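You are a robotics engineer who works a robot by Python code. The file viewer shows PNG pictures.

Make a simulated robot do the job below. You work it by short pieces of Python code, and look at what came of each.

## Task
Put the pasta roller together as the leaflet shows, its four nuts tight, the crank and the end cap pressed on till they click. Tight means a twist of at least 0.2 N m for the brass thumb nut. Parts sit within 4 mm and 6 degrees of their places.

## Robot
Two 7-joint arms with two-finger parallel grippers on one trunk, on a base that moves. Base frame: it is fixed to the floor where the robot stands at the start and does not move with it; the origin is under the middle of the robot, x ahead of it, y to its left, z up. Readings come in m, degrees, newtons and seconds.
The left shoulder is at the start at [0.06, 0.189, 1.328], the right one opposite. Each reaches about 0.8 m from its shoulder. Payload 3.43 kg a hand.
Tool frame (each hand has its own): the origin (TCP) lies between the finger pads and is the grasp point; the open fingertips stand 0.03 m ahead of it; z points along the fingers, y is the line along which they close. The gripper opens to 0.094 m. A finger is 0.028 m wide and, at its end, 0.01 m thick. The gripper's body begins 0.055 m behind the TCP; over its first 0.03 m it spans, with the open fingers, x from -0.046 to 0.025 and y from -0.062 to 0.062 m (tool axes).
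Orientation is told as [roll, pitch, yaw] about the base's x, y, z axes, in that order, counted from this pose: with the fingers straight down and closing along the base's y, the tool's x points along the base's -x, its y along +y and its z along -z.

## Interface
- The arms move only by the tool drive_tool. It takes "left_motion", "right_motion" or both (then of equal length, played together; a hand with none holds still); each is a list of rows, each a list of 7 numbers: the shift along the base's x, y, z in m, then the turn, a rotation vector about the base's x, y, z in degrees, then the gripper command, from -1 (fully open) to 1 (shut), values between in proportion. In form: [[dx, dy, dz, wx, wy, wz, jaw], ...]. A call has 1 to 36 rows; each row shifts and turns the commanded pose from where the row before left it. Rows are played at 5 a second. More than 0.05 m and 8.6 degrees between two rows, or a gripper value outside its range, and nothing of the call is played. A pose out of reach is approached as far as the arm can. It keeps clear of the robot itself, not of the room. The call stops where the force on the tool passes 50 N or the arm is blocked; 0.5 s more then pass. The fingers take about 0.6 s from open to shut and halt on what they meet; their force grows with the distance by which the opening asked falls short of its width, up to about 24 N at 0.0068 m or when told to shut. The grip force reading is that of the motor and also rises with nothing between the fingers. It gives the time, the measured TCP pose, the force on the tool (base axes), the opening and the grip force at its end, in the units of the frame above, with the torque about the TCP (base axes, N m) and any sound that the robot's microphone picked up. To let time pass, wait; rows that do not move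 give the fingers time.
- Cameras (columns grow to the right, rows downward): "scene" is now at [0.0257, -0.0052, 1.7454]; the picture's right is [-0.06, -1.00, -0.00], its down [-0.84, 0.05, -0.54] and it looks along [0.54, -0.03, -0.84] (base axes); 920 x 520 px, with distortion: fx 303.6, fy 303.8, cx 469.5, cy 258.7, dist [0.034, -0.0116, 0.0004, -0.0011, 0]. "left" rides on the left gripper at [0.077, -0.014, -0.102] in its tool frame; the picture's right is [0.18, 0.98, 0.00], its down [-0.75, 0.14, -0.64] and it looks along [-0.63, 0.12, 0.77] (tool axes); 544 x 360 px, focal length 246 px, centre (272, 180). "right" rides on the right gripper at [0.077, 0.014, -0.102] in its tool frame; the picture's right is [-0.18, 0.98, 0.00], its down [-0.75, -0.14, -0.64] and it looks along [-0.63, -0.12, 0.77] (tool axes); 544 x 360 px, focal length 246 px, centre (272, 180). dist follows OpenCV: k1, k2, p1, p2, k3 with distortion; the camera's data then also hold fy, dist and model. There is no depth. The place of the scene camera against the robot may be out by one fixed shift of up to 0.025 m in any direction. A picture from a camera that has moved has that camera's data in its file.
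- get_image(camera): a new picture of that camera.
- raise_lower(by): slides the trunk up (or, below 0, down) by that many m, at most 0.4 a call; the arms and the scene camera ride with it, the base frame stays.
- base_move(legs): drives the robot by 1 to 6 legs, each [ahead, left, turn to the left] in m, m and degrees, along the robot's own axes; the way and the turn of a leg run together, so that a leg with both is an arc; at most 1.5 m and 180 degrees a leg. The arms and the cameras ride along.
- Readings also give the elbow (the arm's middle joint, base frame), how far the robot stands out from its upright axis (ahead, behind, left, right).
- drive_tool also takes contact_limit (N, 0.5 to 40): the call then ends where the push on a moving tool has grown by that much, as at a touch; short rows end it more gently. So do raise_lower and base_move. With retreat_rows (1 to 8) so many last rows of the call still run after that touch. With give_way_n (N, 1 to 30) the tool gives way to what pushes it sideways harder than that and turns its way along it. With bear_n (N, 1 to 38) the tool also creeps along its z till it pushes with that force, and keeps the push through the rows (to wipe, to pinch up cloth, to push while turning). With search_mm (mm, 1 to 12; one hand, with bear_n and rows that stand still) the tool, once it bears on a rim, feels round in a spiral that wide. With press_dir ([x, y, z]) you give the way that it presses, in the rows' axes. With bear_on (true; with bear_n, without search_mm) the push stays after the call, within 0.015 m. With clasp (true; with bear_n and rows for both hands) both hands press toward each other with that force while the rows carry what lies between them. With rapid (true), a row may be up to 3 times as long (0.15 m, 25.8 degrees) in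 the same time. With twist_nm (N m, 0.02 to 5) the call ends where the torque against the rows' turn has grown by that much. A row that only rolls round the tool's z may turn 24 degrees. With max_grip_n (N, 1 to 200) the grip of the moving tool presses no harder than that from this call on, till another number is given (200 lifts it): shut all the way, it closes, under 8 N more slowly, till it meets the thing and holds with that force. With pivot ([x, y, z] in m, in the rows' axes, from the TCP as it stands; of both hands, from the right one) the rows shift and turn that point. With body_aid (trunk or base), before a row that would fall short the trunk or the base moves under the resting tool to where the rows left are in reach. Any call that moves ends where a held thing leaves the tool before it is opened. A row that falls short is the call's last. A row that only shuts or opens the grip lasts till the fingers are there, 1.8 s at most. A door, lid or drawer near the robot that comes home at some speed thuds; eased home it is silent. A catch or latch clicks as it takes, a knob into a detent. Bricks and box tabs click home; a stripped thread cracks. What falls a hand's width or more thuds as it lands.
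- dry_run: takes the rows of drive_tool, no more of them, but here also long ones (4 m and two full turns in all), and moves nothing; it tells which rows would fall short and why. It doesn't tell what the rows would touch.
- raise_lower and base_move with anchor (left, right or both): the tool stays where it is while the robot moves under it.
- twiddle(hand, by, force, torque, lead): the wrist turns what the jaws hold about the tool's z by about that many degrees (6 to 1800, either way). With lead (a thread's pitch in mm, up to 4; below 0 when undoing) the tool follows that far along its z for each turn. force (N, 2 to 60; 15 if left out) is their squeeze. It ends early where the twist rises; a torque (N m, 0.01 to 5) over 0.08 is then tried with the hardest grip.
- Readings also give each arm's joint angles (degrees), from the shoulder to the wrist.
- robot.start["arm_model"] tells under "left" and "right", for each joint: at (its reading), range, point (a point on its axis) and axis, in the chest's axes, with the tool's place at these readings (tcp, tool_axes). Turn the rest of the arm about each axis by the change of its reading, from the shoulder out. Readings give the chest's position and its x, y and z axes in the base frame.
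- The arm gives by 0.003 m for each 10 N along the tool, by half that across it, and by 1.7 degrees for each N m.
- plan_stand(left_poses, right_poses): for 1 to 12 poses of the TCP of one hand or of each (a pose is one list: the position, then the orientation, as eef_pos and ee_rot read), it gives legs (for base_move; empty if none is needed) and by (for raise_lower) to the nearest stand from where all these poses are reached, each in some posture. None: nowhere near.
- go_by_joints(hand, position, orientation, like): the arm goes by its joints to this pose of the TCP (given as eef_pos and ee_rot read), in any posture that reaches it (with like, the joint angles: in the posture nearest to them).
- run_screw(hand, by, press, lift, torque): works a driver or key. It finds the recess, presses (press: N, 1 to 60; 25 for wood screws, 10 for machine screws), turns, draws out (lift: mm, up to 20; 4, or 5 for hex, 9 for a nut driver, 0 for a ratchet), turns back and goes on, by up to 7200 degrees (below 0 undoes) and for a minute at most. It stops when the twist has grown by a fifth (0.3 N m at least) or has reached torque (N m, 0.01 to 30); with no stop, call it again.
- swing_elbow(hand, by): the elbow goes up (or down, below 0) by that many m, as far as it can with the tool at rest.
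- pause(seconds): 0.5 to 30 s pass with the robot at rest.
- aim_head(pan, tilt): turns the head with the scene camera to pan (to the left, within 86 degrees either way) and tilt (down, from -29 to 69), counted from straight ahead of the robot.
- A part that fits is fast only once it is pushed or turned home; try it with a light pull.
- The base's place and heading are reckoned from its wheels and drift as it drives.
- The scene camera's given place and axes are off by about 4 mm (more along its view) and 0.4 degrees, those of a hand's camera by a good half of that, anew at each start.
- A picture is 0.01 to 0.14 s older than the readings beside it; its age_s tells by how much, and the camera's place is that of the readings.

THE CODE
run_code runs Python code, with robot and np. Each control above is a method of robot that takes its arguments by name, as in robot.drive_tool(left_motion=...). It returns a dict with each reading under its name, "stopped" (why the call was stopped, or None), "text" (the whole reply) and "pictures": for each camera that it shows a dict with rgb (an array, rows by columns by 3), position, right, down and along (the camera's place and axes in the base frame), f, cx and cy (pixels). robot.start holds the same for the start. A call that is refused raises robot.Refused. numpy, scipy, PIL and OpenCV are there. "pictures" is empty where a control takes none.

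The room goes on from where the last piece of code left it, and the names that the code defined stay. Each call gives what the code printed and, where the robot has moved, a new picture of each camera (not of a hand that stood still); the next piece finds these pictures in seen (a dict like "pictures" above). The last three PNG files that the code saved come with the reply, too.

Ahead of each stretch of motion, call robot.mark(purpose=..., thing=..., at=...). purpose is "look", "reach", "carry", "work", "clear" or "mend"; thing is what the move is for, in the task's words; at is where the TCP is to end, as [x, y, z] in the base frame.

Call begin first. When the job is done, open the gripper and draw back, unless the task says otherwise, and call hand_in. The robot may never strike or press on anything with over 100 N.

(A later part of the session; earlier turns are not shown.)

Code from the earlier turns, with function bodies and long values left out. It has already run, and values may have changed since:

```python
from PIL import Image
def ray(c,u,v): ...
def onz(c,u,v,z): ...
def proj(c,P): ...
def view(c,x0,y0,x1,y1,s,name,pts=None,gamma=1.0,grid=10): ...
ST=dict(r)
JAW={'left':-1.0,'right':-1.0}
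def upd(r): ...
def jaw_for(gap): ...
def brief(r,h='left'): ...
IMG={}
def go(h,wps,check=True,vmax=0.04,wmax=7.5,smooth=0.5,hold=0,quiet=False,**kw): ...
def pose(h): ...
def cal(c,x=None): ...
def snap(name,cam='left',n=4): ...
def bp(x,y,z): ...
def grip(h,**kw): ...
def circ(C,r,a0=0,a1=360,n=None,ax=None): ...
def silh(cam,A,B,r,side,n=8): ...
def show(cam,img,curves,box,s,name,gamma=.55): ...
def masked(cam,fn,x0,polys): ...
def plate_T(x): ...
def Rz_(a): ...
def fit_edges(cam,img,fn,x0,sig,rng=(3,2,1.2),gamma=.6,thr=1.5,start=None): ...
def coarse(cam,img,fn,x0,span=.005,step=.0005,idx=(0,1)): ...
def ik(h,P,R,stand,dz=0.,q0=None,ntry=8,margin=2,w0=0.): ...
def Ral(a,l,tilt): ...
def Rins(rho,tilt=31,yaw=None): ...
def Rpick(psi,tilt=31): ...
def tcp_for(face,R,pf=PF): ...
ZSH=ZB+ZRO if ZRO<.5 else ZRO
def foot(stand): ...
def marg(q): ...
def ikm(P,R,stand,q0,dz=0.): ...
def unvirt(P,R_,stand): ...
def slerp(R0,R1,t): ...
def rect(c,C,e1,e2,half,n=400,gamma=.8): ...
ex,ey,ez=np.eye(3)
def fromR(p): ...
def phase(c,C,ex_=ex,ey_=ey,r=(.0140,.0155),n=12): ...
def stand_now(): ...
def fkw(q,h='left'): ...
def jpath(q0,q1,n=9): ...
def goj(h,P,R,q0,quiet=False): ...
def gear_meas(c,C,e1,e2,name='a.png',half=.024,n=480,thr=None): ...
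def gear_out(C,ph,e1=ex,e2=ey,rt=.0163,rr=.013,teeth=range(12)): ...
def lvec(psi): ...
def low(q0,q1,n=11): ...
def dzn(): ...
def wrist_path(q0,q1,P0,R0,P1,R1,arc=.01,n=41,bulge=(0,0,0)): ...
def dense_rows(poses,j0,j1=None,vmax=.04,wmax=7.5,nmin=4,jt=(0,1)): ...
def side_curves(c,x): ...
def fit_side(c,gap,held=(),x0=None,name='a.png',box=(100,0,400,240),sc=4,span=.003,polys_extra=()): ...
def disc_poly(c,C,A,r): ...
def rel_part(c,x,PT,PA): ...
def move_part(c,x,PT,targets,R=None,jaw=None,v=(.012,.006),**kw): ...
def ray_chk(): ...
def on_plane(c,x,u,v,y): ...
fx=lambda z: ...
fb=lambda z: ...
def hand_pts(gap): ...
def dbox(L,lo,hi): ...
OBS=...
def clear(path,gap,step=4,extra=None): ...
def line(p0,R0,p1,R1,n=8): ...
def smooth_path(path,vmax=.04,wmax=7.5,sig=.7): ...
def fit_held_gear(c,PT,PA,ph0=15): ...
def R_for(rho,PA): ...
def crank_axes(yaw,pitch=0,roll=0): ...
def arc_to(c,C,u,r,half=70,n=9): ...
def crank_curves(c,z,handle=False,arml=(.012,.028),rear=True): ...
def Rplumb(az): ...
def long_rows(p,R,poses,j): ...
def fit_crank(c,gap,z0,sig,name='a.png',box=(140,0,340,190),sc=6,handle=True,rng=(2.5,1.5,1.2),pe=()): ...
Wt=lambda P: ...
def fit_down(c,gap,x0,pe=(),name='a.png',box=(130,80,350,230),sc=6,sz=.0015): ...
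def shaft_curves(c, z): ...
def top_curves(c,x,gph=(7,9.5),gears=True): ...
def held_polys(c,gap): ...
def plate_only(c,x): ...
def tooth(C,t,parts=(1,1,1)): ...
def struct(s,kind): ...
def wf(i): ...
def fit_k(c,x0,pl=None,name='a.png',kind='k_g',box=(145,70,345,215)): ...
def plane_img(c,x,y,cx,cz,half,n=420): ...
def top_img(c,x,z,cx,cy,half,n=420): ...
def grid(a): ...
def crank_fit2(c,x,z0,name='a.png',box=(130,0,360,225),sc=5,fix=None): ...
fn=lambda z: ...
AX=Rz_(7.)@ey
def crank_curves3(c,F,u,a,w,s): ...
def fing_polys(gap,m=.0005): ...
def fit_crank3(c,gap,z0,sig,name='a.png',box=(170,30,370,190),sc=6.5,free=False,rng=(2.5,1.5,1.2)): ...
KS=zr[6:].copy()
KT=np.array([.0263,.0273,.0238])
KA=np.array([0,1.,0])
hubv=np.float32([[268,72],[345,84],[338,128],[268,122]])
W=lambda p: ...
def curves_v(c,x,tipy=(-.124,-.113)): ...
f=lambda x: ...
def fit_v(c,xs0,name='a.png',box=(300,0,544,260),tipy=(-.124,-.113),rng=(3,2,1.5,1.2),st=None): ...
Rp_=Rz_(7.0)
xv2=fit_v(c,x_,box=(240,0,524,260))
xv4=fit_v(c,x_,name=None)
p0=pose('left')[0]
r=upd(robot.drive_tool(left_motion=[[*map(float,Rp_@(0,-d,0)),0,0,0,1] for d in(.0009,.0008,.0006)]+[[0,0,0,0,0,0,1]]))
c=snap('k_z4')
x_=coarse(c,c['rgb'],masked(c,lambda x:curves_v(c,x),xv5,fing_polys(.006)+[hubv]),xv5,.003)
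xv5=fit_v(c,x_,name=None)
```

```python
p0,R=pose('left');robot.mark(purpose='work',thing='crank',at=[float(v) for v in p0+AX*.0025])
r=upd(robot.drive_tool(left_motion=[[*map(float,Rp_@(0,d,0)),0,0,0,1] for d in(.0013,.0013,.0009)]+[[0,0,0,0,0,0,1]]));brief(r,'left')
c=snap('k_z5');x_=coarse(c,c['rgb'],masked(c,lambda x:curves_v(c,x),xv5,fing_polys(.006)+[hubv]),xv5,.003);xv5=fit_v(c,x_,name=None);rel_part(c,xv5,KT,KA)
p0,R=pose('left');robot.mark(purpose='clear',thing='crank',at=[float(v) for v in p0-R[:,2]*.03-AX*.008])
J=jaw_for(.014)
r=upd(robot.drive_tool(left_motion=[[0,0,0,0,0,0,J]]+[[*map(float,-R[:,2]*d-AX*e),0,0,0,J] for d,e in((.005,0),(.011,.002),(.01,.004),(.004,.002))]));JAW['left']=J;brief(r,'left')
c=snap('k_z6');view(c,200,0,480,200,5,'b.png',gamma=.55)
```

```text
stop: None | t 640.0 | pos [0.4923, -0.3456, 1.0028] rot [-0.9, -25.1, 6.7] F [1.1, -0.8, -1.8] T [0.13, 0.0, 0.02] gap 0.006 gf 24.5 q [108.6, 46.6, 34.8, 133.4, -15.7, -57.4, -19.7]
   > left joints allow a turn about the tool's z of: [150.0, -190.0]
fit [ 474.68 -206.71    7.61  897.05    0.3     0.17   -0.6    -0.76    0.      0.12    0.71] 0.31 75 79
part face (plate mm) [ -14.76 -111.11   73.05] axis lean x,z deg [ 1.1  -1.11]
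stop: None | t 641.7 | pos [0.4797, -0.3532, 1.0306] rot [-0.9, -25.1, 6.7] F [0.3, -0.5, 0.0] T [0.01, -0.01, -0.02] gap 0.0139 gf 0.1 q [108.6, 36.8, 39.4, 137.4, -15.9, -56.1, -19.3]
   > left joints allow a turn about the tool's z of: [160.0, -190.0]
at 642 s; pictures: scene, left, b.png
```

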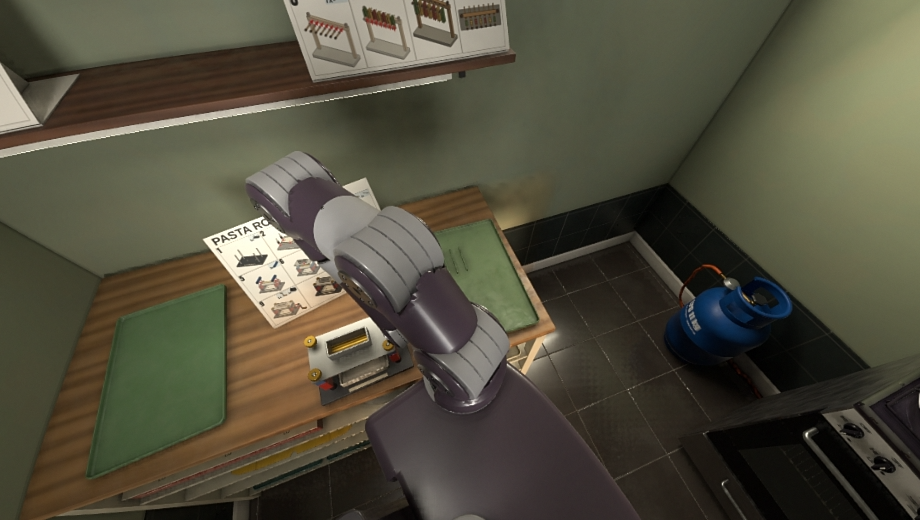

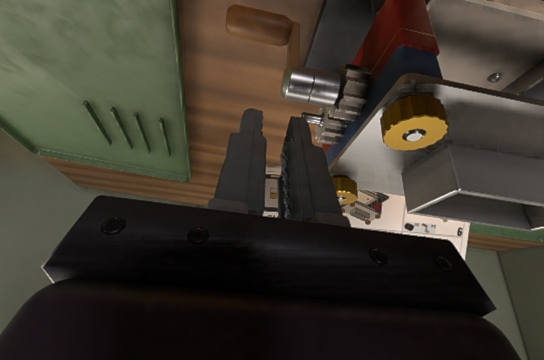

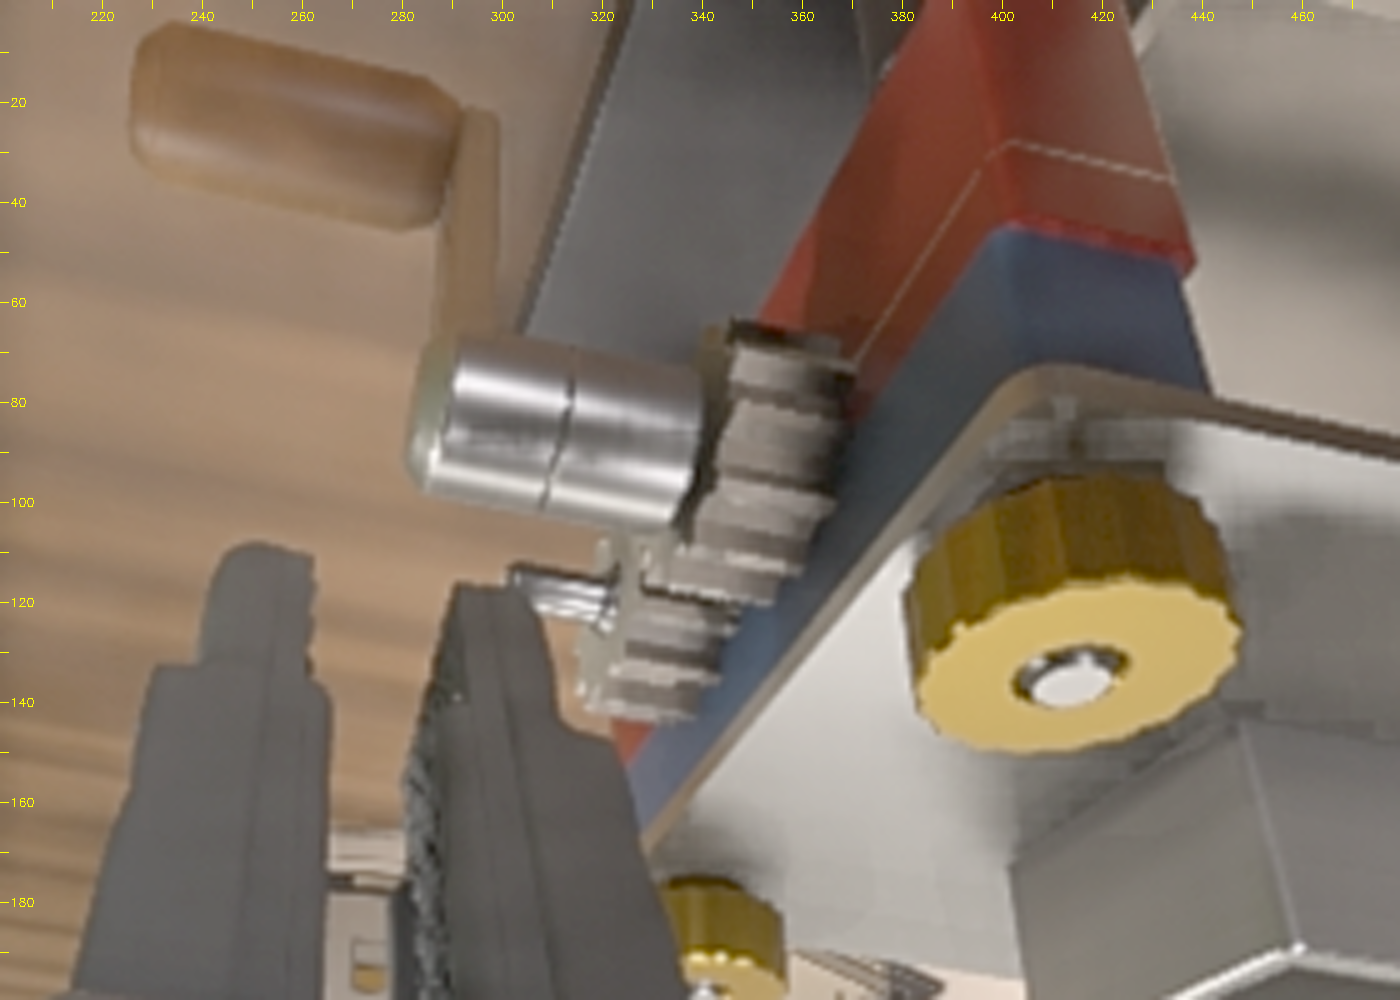

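```python
c=snap('k_z7');x_=coarse(c,c['rgb'],masked(c,lambda x:curves_v(c,x),xv5,fing_polys(.014)),xv5,.003);hubv0=hubv;hubv=np.float32([[279,62],[343,70],[338,107],[279,100]]);xv6=fit_v(c,x_,name=None);hubv=hubv0
O,R_=plate_T(xv6)
def fn(z):
    t=np.radians(z[3]);F=O+R_@z[:3];u=R_@ey;a=R_@np.array([np.cos(t),0,-np.sin(t)]);H=F+a*.055
    return [silh(c,F-u*.002,F-u*.027,.00997,k,12) for k in(-1,1)]+[arc_to(c,F-u*.01539,u,.00997,50)]+[silh(c,H-u*.038,H-u*.066,.00993,k,14) for k in(-1,1)]
best=None
for t0 in range(70,125,5):
    z,rms,n,N=fit_edges(c,c['rgb'],fn,[-.0155,-.111,.0738,t0],[.0005,.002,.0005,10],rng=(3,2,1.2),thr=.8)
    q=proj(c,O+R_@(z[:3]+np.array([np.cos(np.radians(z[3])),0,-np.sin(np.radians(z[3]))])*.055-[0,.052,0]));e=abs(q[1]-25.5)
    if best is None or e<best[0]: best=(e,z,rms,n,N)
print(best);show(c,c['rgb'],fn(best[1]),(200,0,400,150),6,'a.png',gamma=.55)
for k in('g1_a','g1_d','k_q'):
    cc=cal(IMG[k]);print(k,cc['position'].round(3))
cd=cal(IMG['g1_d']);ca=cal(IMG['g1_a']);cq=cal(IMG['k_q'])
Image.fromarray(np.hstack([np.array(Image.fromarray((255*(x['rgb'][b[1]:b[1]+60,b[0]:b[0]+60]/255.)**.45).astype(np.uint8)).resize((600,600),Image.BICUBIC)) for x,b in((ca,(347,20)),(cq,(420,115)))])).save('b.png')
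```

```text
fit [ 473.37 -206.43    7.46  896.59    0.25    0.41   -0.67   -0.93    0.     -0.03    0.63] 0.36 100 106
(np.float64(0.790591247681931), array([-0.0162, -0.1111,  0.0726, 81.238 ]), 0.277936404617651, 57, 61)
g1_a [ 0.542 -0.458  1.09 ]
g1_d [ 0.546 -0.457  1.093]
k_q [ 0.587 -0.615  1.015]
at 642 s; pictures: a.png, b.png
```

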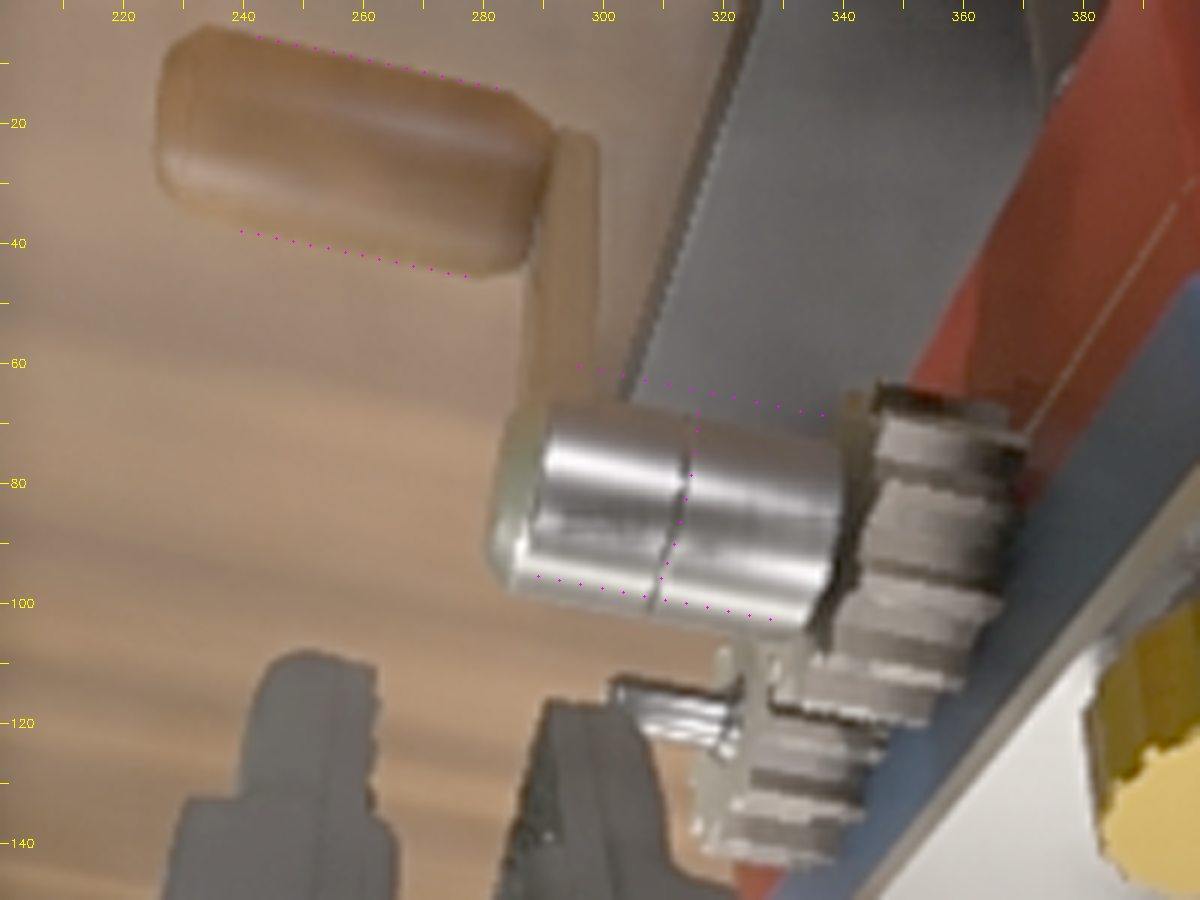

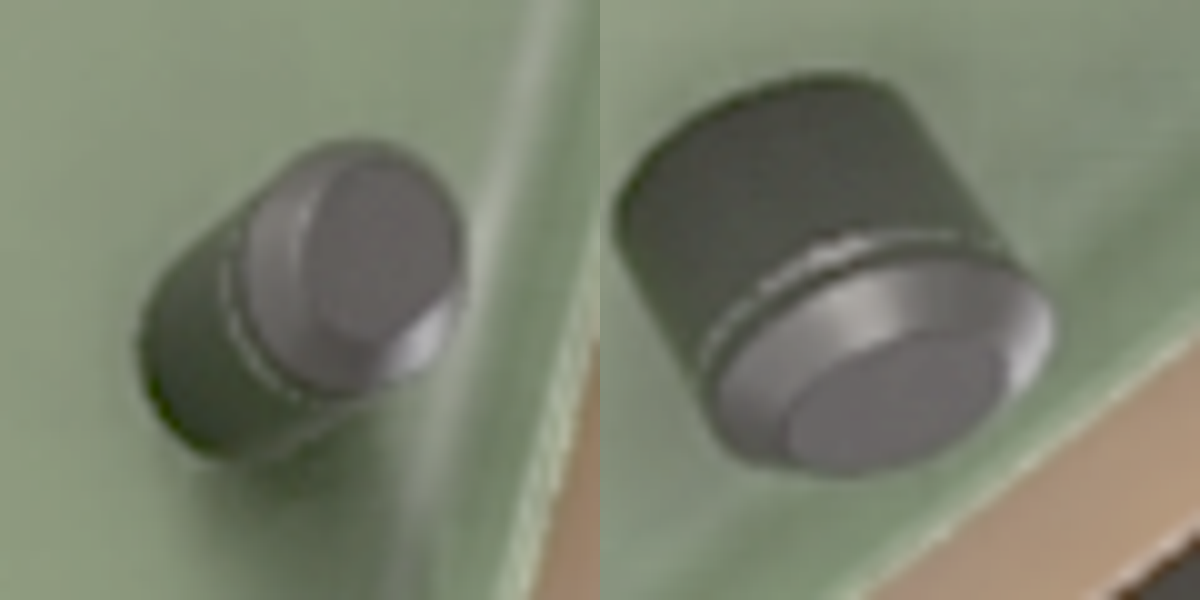

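```python
def cap_curves(c,T,A,s,side=True,bottom=True):
    """T top centre, A unit axis from the top into the bore end; s: r, flat r, chamfer, height"""
    r,rf,ch,H=s;e1=np.cross(A,[.3,.5,.8]);e1/=np.linalg.norm(e1);e2=np.cross(A,e1);o=[circ(T,rf,n=24,ax=(e1,e2))]
    v=c['position']-T;off=np.linalg.norm(v-A*(v@A))
    if side and off>.03:
        o+=[silh(c,T+A*(ch+.002),T+A*(H-.002),r,k,8) for k in(-1,1)]+[arc_to(c,T+A*ch,A,r,80,12)]
        if bottom:o.append(arc_to(c,T+A*H,A,r-.0003,70,12))
    else: o.append(circ(T+A*ch,r,n=30,ax=(e1,e2)))
    return o
for cc,uv,f,box in((ca,(385.2,44.5),'a.png',(345,20,410,80)),(cq,(449.5,155),'b.png',(415,115,480,175))):
    T=onz(cc,*uv,.9065);fn=lambda z:cap_curves(cc,np.array([z[0],z[1],z[2]+z[6]]),-ez,z[3:7])
    z,rms,n,N=fit_edges(cc,cc['rgb'],fn,[T[0],T[1],.8855,.009,.006,.003,.021],[.003,.003,.0003,.0005,.0007,.001,.002],rng=(2,1.5,1.1),gamma=.45,thr=.7);print((z*1e3).round(2),rms,n,N)
    show(cc,cc['rgb'],fn(z),box,12,f,gamma=.45)
print('front rim top',onz(ca,401,58,.897),onz(ca,392,100,.897),onz(ca,408,25,.897))
```

```text
[ 460.21 -546.53  885.5     9.01    6.26    2.76   20.97] 0.3148438270099692 61 64
[ 459.46 -547.66  885.5     8.77    6.01    2.79   20.57] 0.31619535710153024 63 64
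front rim top [ 0.4405 -0.545   0.897 ] [ 0.4382 -0.5134  0.897 ] [ 0.4423 -0.5688  0.897 ]
at 642 s; pictures: a.png, b.png
```

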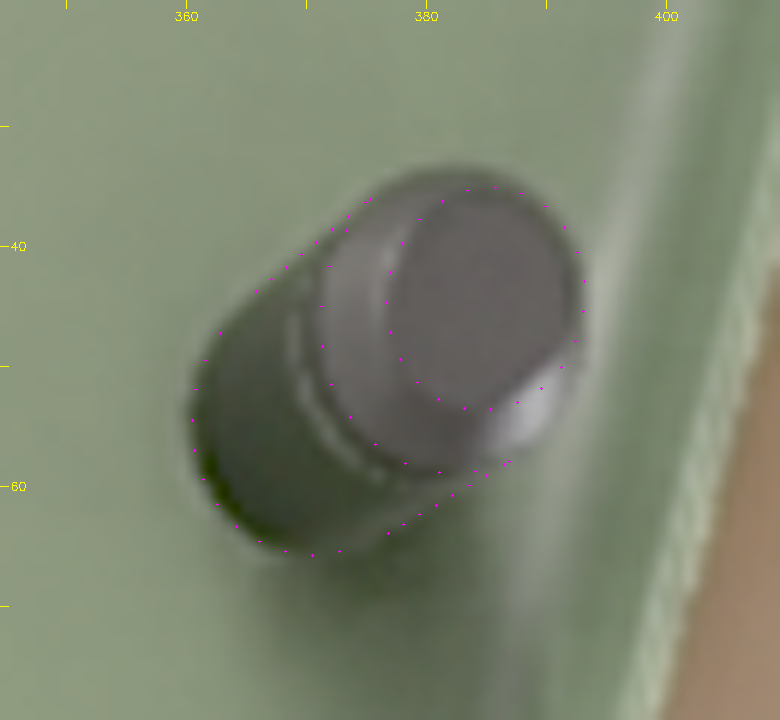

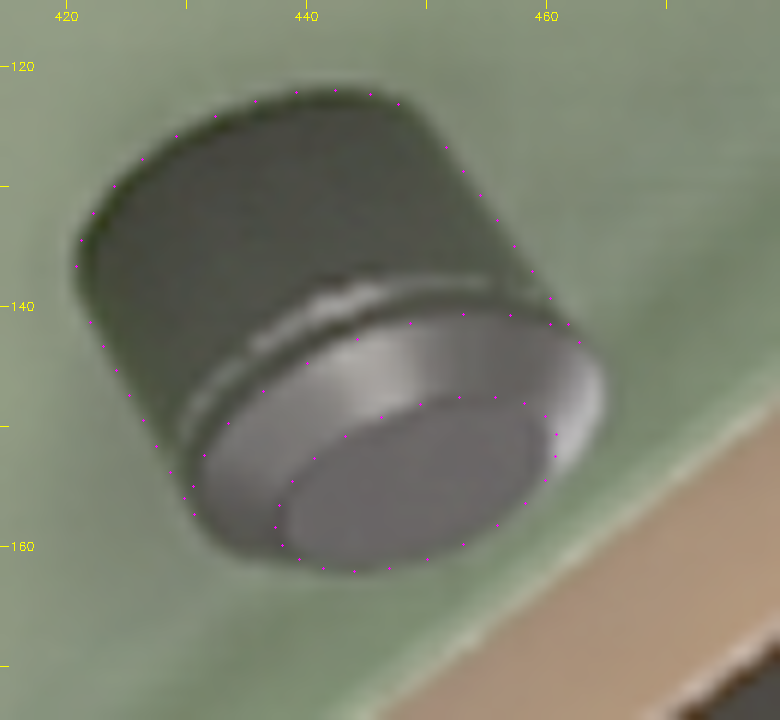

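```python
CT0=np.array([.460,-.547,.9065]);PFc=np.array([.0041,0,.0189]);psi=15;Rp=Rpick(psi);Ph=tcp_for(CT0+[0,0,.045],Rp,PFc)
p,R=pose('left');e,qh=ikm(Ph,Rp,stand_now(),[60,55,30,100,35,25,-5],dz=dzn());print(Ph,e,qh.round(0))
wp,qs=wrist_path(ST['left_joint angles'],qh,p,R,Ph,Rp,arc=.015)
OBS['crank']=([-.035,-.19,.008],[.005,-.111,.085]);clear(wp,.02,step=5);print(qs[::8].round(0))
rows=dense_rows(wp,JAW['left'],jaw_for(.030),jt=(.3,1))
# the whole way on: down, up and round to the back shaft
Ri=Rins(70);Pi=tcp_for(bp(.0145,-.165,ZSH-.002),Ri,PFc);qi=ik('left',Pi,Ri,stand_now(),dzn(),q0=[56,92,0,86,142,-82,-72])[1];print(qi.round(0))
t=robot.dry_run(left_motion=rows)['text'];print(len(rows),t);assert 'every row' in t
robot.mark(purpose='reach',thing='end cap',at=[float(v) for v in tcp_for(CT0,Rp,PFc)])
r=upd(robot.drive_tool(left_motion=rows));JAW['left']=rows[-1][6];brief(r,'left')
c=snap('c_a');show(c,c['rgb'],cap_curves(c,CT0,-ez,[.009,.0061,.0028,.021]),(190,70,360,210),7,'a.png',gamma=.5)
```

```text
[ 0.4728 -0.5436  0.9656] 0.0002242373003600559 [ 58.  57.  22. 108.  35.  25.  -7.]
0 [ 0.478 -0.353  1.03 ] low 0.997 {'frame': 20, 'plate': 100, 'shafts': 9, 'crank': 15}
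5 [ 0.477 -0.377  1.029] low 0.995 {'frame': 42, 'plate': 103, 'shafts': 21, 'crank': 13}
10 [ 0.477 -0.401  1.025] low 0.993 {'frame': 63, 'plate': 109, 'shafts': 42, 'crank': 11}
15 [ 0.476 -0.424  1.02 ] low 0.988 {'frame': 76, 'plate': 117, 'shafts': 64, 'crank': 8}
20 [ 0.475 -0.448  1.013] low 0.981 {'frame': 93, 'plate': 129, 'shafts': 86, 'crank': 26}
25 [ 0.475 -0.472  1.004] low 0.971 {'frame': 111, 'plate': 143, 'shafts': 106, 'crank': 50}
30 [ 0.474 -0.496  0.993] low 0.96 {'frame': 131, 'plate': 159, 'shafts': 116, 'crank': 71}
35 [ 0.473 -0.52   0.98 ] low 0.947 {'frame': 150, 'plate': 174, 'shafts': 124, 'crank': 69}
40 [ 0.473 -0.544  0.966] low 0.933 {'frame': 161, 'plate': 170, 'shafts': 134, 'crank': 73}
[[109.  37.  39. 137. -16. -56. -19.]
 [ 90.  34.  36. 137.  -6. -40. -17.]
 [ 74.  35.  32. 134.   5. -24. -15.]
 [ 63.  39.  29. 127.  15.  -7. -12.]
 [ 58.  47.  25. 118.  25.   9. -10.]
 [ 58.  57.  22. 108.  35.  25.  -7.]]
[ 56.  94.  -1.  82. 142. -84. -76.]
12 every row is in reach
stop: None | t 645.1 | pos [0.4733, -0.5445, 0.9654] rot [-0.2, 31.3, 14.9] F [0.7, -0.4, 0.0] T [0.02, 0.0, -0.04] gap 0.0298 gf 0.0 q [57.6, 50.4, 33.1, 100.2, 32.3, 27.9, -4.3]
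   > left joints allow a turn about the tool's z of: [180.0, -180.0]
at 645 s; pictures: scene, left, a.png
```

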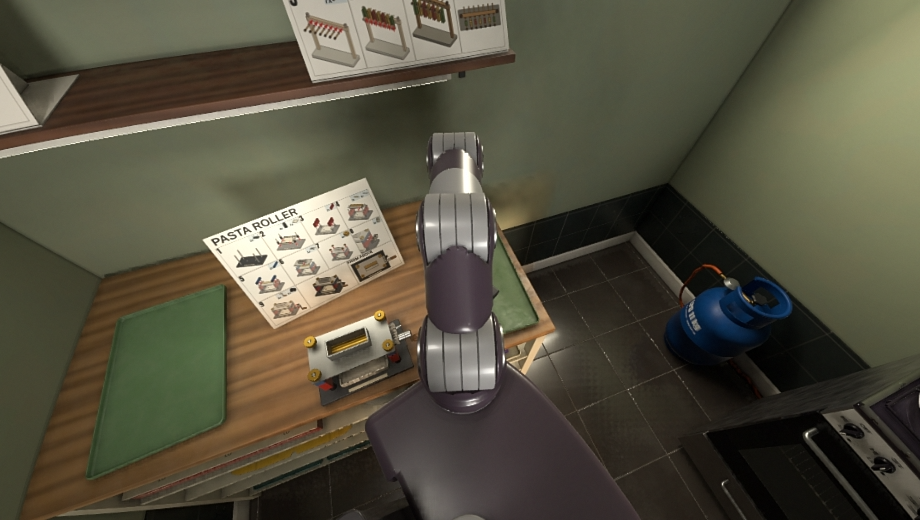

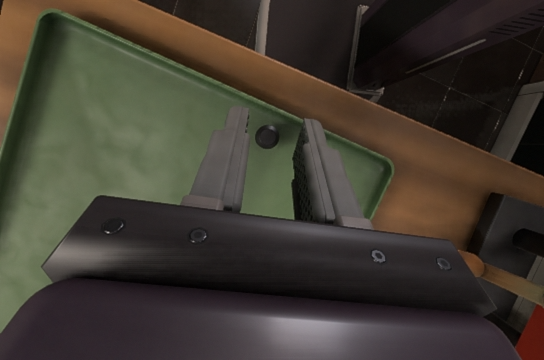

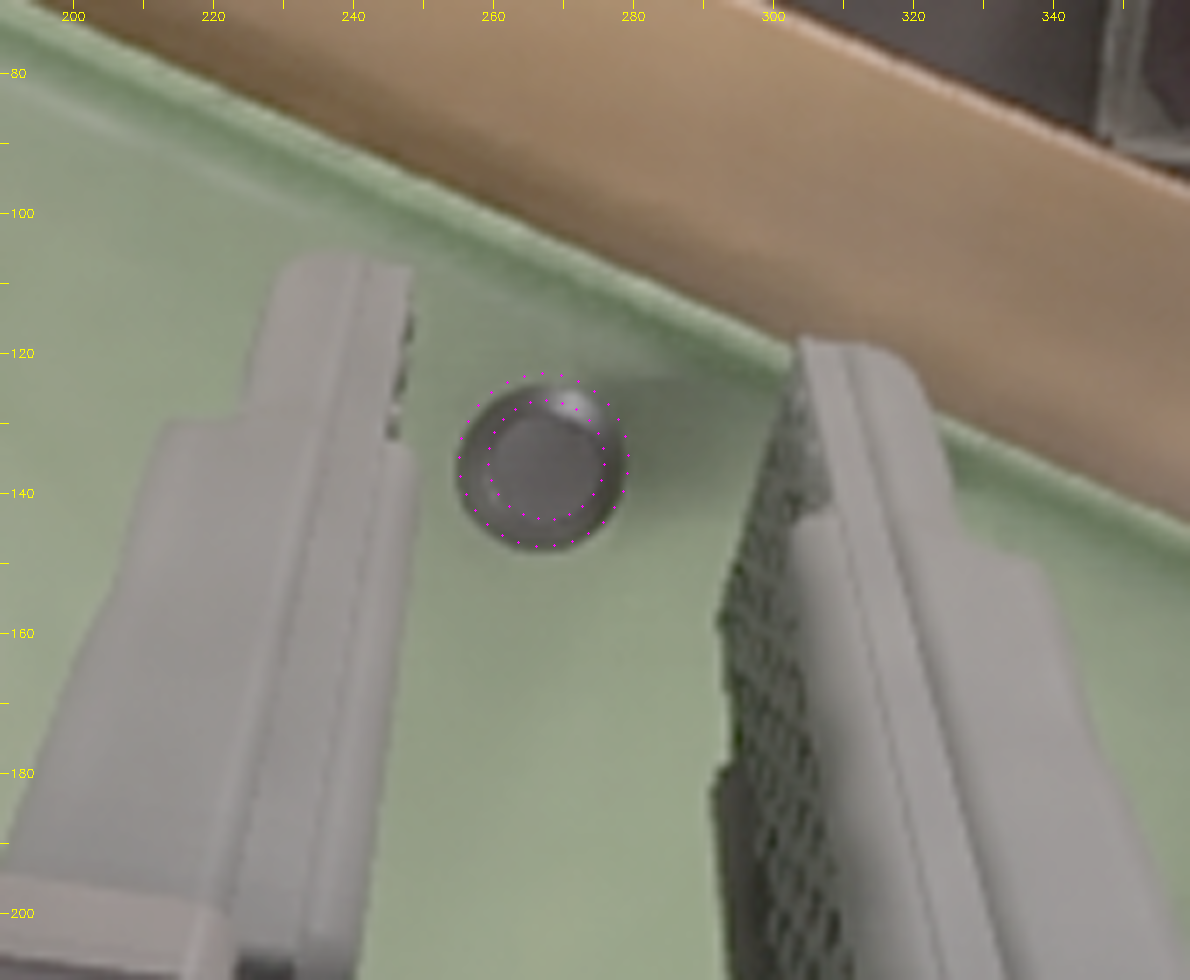

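```python
import inspect
c=IMG['c_a']
view(c,170,60,370,240,4,'a.png')
```

```text
at 645 s; pictures: a.png
```

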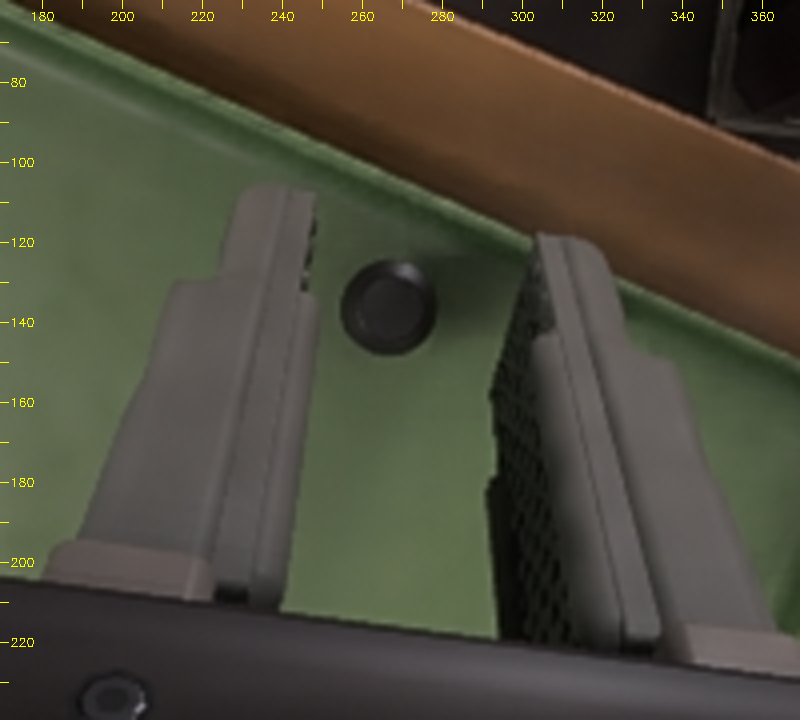

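```python
c=cal(IMG['c_a']) if 'cam' in IMG['c_a'] else IMG['c_a']
CS=[.009,.0061,.0028,.021]
fn=lambda x:cap_curves(c,np.array([x[0],x[1],x[2]]),np.array([0,0,-1.]),CS)
x,rms,n,N=fit_edges(c,c['rgb'],fn,[*CT0],[.004,.004,.002],rng=(4,2.5,1.5))
print(x.round(4),rms,n,N)
show(c,c['rgb'],fn(x),(235,105,300,170),10,'a.png')
print(c['tcp'],pose('left'))
print(tcp_for(x,Rpick(15),PFc))
```

```text
[ 0.461  -0.5468  0.9041] 0.3935840528112957 54 54
[ 0.4759 -0.5428  0.9655] (array([ 0.4759, -0.5428,  0.9655]), array([[-0.8269, -0.2587, -0.4993],
       [-0.2205,  0.9659, -0.1355],
       [ 0.5173, -0.0019, -0.8558]]))
[ 0.4738 -0.5433  0.9182]
at 645 s; pictures: a.png
```

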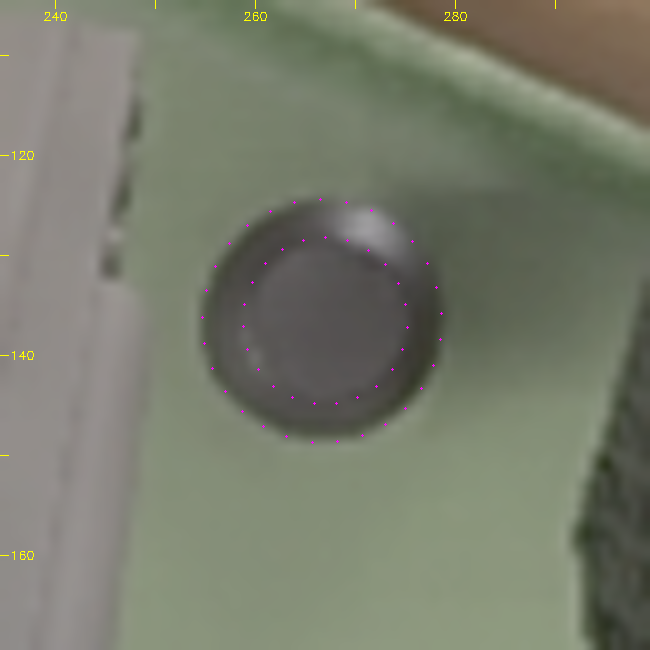

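```python
CT=np.array([x[0],x[1],0.9063]);Rp=Rpick(15);Pg=tcp_for(CT,Rp,PFc)
robot.mark(purpose='reach',thing='end cap',at=[float(v) for v in Pg])
r=go('left',[(Pg+[0,0,.012],Rp,None,.02),(Pg,Rp,None,.006)],contact_limit=4.5)
c=snap('c_b');print(c['tcp'],Pg)
view(c,170,60,370,240,4,'a.png')
```

```text
stop: None | t 647.3 | pos [0.4719, -0.5445, 0.9183] rot [-0.1, 31.3, 14.9] F [0.7, -0.2, 0.6] T [0.0, -0.02, -0.01] gap 0.0298 gf 0.1 q [57.3, 58.9, 34.6, 92.5, 35.1, 26.1, -7.0]
   > left joints allow a turn about the tool's z of: [180.0, -180.0]
[ 0.471  -0.5449  0.9192] [ 0.4738 -0.5433  0.9204]
at 647 s; pictures: scene, left, a.png
```

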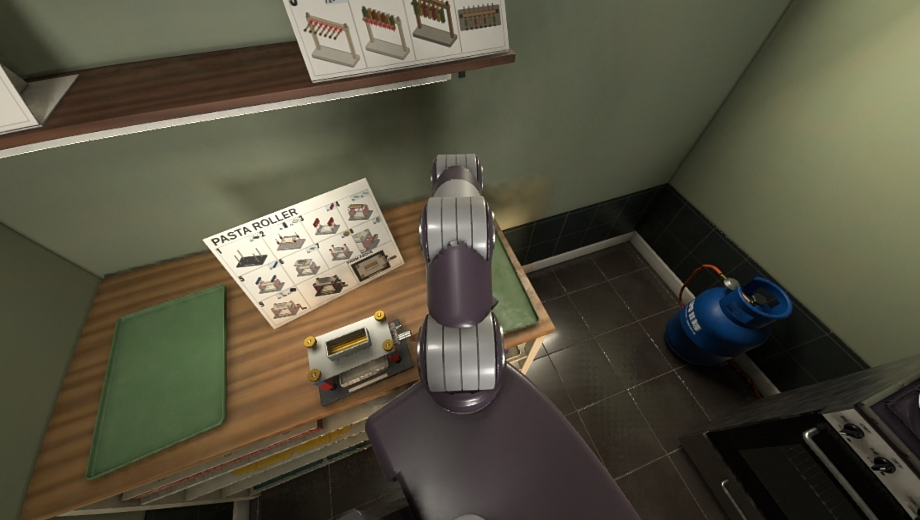

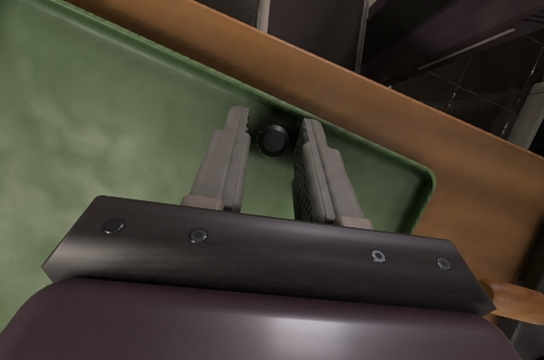

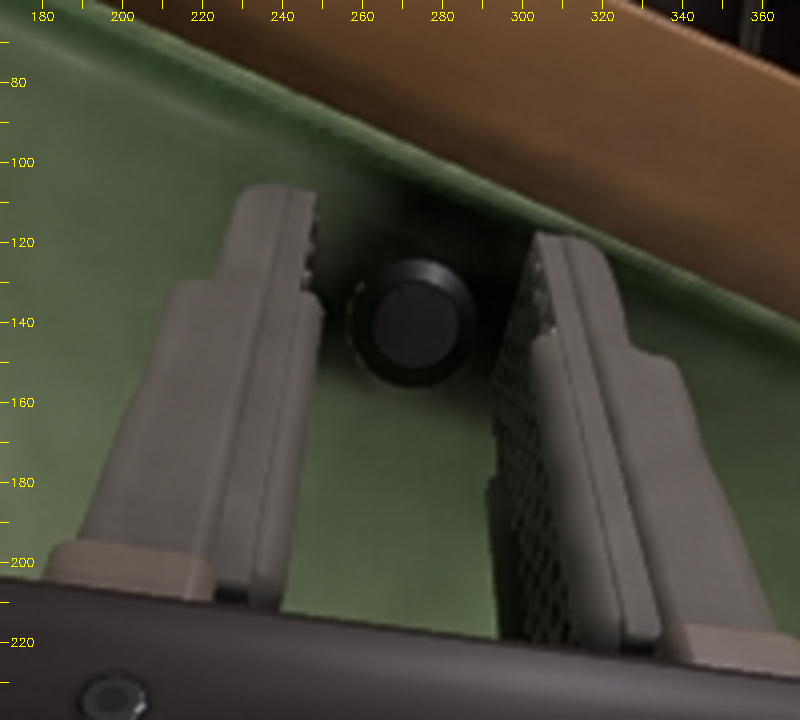

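```python
c=cal(IMG['c_b'])
fn=lambda x:cap_curves(c,np.array([x[0],x[1],x[2]]),np.array([0,0,-1.]),CS)
P0=onz(c,272.5,140.5,0.905);print(P0)
x,rms,n,N=fit_edges(c,c['rgb'],fn,[P0[0],P0[1],.905],[.004,.004,.004],rng=(3,2,1.5),gamma=.45)
print(x.round(4),rms,n,N)
show(c,c['rgb'],fn(x),(240,105,305,175),10,'a.png',gamma=.45)
print('in tool',(c['R'].T@(x-c['tcp'])*1e3).round(2),'axis',(c['R'].T@[0,0,-1.]).round(3))
x2=onz(c,*proj(c,x),0.9063);print('in tool at z .9063',(c['R'].T@(x2-c['tcp'])*1e3).round(2))
```

```text
[ 0.4587 -0.5482  0.905 ]
[ 0.4584 -0.5475  0.904 ] 0.3405108613872579 54 54
in tool [ 3.15  0.79 19.66] axis [-0.518  0.001  0.856]
in tool at z .9063 [ 4.31  0.55 17.7 ]
at 647 s; pictures: a.png
```

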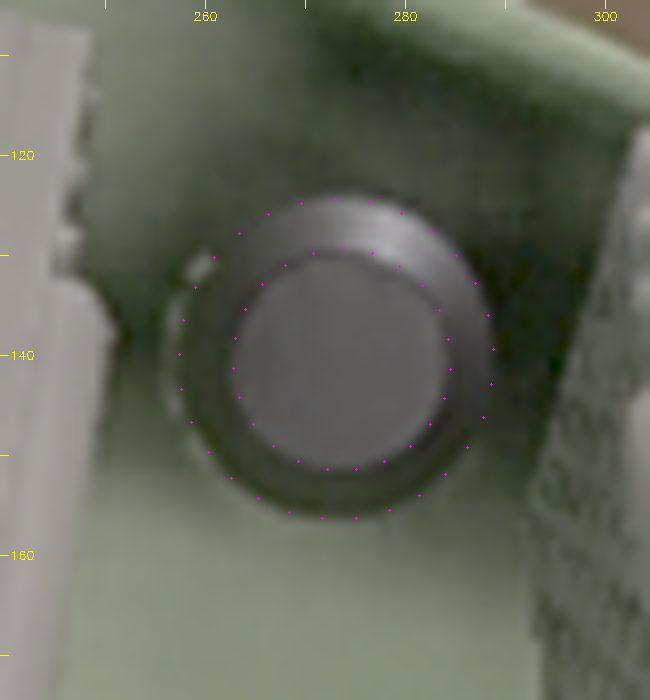

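```python
r=grip('left')
c=snap('c_c')
fn=lambda x:cap_curves(c,np.array([x[0],x[1],x[2]]),np.array([0,0,-1.]),CS)[:1]
P0=onz(c,272,140.5,0.905)
x,rms,n,N=fit_edges(c,c['rgb'],fn,[P0[0],P0[1],.905],[.004,.004,.002],rng=(3,2,1.5),gamma=.45)
print(x.round(4),rms,n,N)
show(c,c['rgb'],cap_curves(c,x,np.array([0,0,-1.]),CS),(230,95,315,185),9,'a.png',gamma=.45)
print('in tool',(c['R'].T@(x-c['tcp'])*1e3).round(2),'axis',(c['R'].T@[0,0,-1.]).round(3))
```

```text
stop: None | t 647.9 | pos [0.4716, -0.544, 0.9187] rot [-0.1, 31.3, 15.0] F [-0.4, 1.4, -0.6] T [0.01, -0.01, 0.02] gap 0.0171 gf 24.1 q [57.3, 58.8, 34.6, 92.6, 35.0, 26.1, -6.9]
   > left joints allow a turn about the tool's z of: [180.0, -180.0]
[ 0.4584 -0.5475  0.9026] 0.4948501197940323 22 24
in tool [ 2.12  0.16 21.15] axis [-0.518  0.001  0.856]
at 648 s; pictures: scene, left, a.png
```

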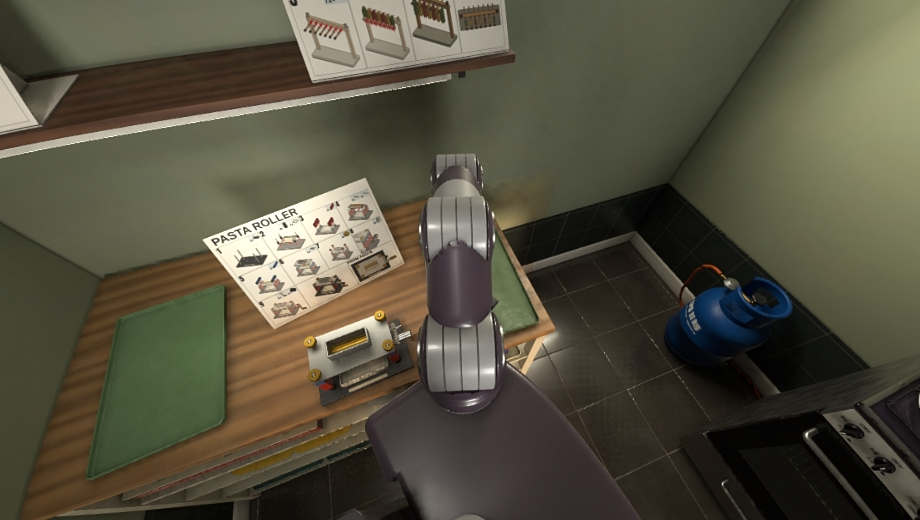

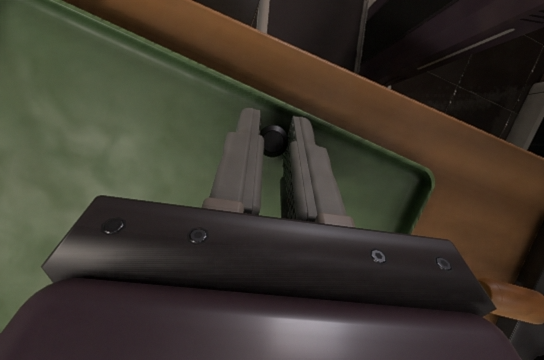

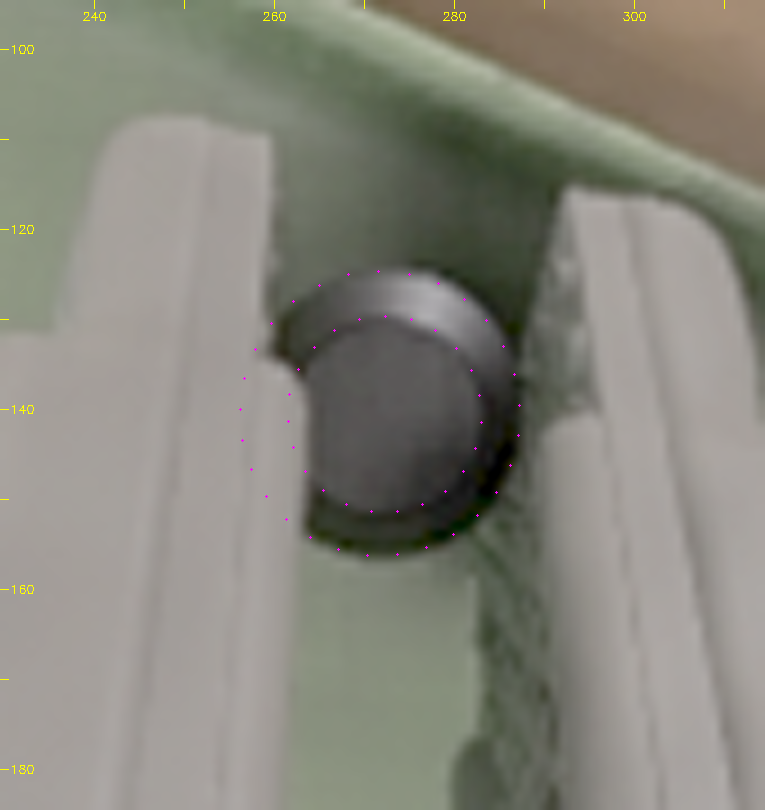

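```python
d=ray(c,*proj(c,x))[1];o=c['position']
dt=c['R'].T@d;ot=c['R'].T@(o-c['tcp']);GT=ot+dt*(0.019-ot[2])/dt[2];GA=c['R'].T@[0,0,-1.]
print('GT',(GT*1e3).round(2),'GA',GA.round(3))
print({k:np.round(np.array(v)*1e3).tolist() for k,v in OBS.items()})
p,R=pose('left');qn=np.array(ST['left_joint angles'],float)
Pl=p+[0,0,.05]
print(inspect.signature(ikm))
ql=ikm(Pl,R,stand_now(),qn,dz=dzn());print(ql)
Ri=R_for(70,GA);Pa=tcp_for(bp(.0143,-.160,ZSH-.002),Ri,GT);Pf=tcp_for(bp(.0143,-.132,ZSH-.002),Ri,GT)
qa=ikm(Pa,Ri,stand_now(),np.array([56,94,-1,82,142,-84,-76.]),dz=dzn());print(Pa,qa)
print(Ri.round(3))
```

```text
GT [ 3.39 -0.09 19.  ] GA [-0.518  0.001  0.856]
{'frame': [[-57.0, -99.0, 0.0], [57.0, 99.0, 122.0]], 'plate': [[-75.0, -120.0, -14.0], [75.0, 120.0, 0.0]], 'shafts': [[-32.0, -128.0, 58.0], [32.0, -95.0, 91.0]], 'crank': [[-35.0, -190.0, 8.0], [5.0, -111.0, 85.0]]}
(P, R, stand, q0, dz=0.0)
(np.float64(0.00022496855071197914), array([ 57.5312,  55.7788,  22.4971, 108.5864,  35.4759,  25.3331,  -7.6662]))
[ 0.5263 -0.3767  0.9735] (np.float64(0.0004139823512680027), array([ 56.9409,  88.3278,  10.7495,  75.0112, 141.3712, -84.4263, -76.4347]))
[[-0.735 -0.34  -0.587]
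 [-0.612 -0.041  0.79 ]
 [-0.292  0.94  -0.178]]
at 648 s; pictures: none, as the robot has not moved
```

```python
path,qs=wrist_path(ql[1],qa[1],Pl,R,Pa,Ri,arc=.012,bulge=np.array([0,-.02,0]))
lift=[(p+(Pl-p)*t,R) for t in np.linspace(0,1,9)[:-1]]
full=lift+path
cappts=np.vstack([circ(GT+GA*t,.009,n=10,ax=(np.array([0,1.,0]),np.cross(GA,[0,1.,0]))) for t in (0,.021)])
clear(full,.017,step=3,extra=cappts)
print(qs[::5].round(0))
```

```text
(path, vmax=0.04, wmax=7.5, sig=0.7)
0 [ 0.471 -0.544  0.92 ] low 0.884 {'frame': 162, 'plate': 150, 'shafts': 133, 'crank': 73}
3 [ 0.471 -0.544  0.938] low 0.903 {'frame': 162, 'plate': 157, 'shafts': 133, 'crank': 73}
6 [ 0.471 -0.544  0.957] low 0.922 {'frame': 162, 'plate': 165, 'shafts': 134, 'crank': 73}
9 [ 0.472 -0.542  0.971] low 0.935 {'frame': 159, 'plate': 172, 'shafts': 132, 'crank': 72}
12 [ 0.476 -0.535  0.974] low 0.936 {'frame': 154, 'plate': 175, 'shafts': 127, 'crank': 69}
15 [ 0.48  -0.527  0.977] low 0.937 {'frame': 150, 'plate': 181, 'shafts': 126, 'crank': 72}
18 [ 0.485 -0.517  0.98 ] low 0.939 {'frame': 150, 'plate': 173, 'shafts': 129, 'crank': 80}
21 [ 0.489 -0.507  0.981] low 0.941 {'frame': 152, 'plate': 164, 'shafts': 134, 'crank': 83}
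24 [ 0.493 -0.497  0.983] low 0.943 {'frame': 157, 'plate': 155, 'shafts': 132, 'crank': 70}
27 [ 0.497 -0.485  0.983] low 0.946 {'frame': 147, 'plate': 143, 'shafts': 118, 'crank': 56}
30 [ 0.501 -0.472  0.984] low 0.947 {'frame': 132, 'plate': 131, 'shafts': 103, 'crank': 41}
33 [ 0.505 -0.458  0.983] low 0.948 {'frame': 117, 'plate': 118, 'shafts': 88, 'crank': 26}
36 [ 0.51  -0.444  0.982] low 0.949 {'frame': 102, 'plate': 106, 'shafts': 73, 'crank': 11}
39 [ 0.514 -0.428  0.981] low 0.941 {'frame': 86, 'plate': 94, 'shafts': 57, 'crank': 1}
42 [ 0.518 -0.412  0.979] low 0.93 {'frame': 69, 'plate': 83, 'shafts': 40, 'crank': 0}
45 [ 0.522 -0.395  0.977] low 0.923 {'frame': 53, 'plate': 72, 'shafts': 24, 'crank': 0}
48 [ 0.526 -0.377  0.974] low 0.918 {'frame': 39, 'plate': 61, 'shafts': 10, 'crank': 0}
[[ 58.  56.  22. 109.  35.  25.  -8.]
 [ 56.  52.  21. 117.  49.  12. -16.]
 [ 50.  51.  20. 123.  62.  -2. -25.]
 [ 42.  53.  18. 125.  75. -16. -33.]
 [ 34.  58.  17. 124.  88. -30. -42.]
 [ 30.  67.  15. 118. 102. -43. -51.]
 [ 31.  76.  14. 108. 115. -57. -59.]
 [ 41.  83.  12.  93. 128. -71. -68.]
 [ 57.  88.  11.  75. 141. -84. -76.]]
at 648 s; pictures: none, as the robot has not moved
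```

```python
print(KS)
Image.fromarray(IMG['k_z7']['rgb']).resize((1088,720),Image.BICUBIC).save('a.png')
```

```text
[0.01   0.0154 0.0247 0.0303 0.0057 0.055  0.0607 0.073 ]
at 648 s; pictures: a.png
```

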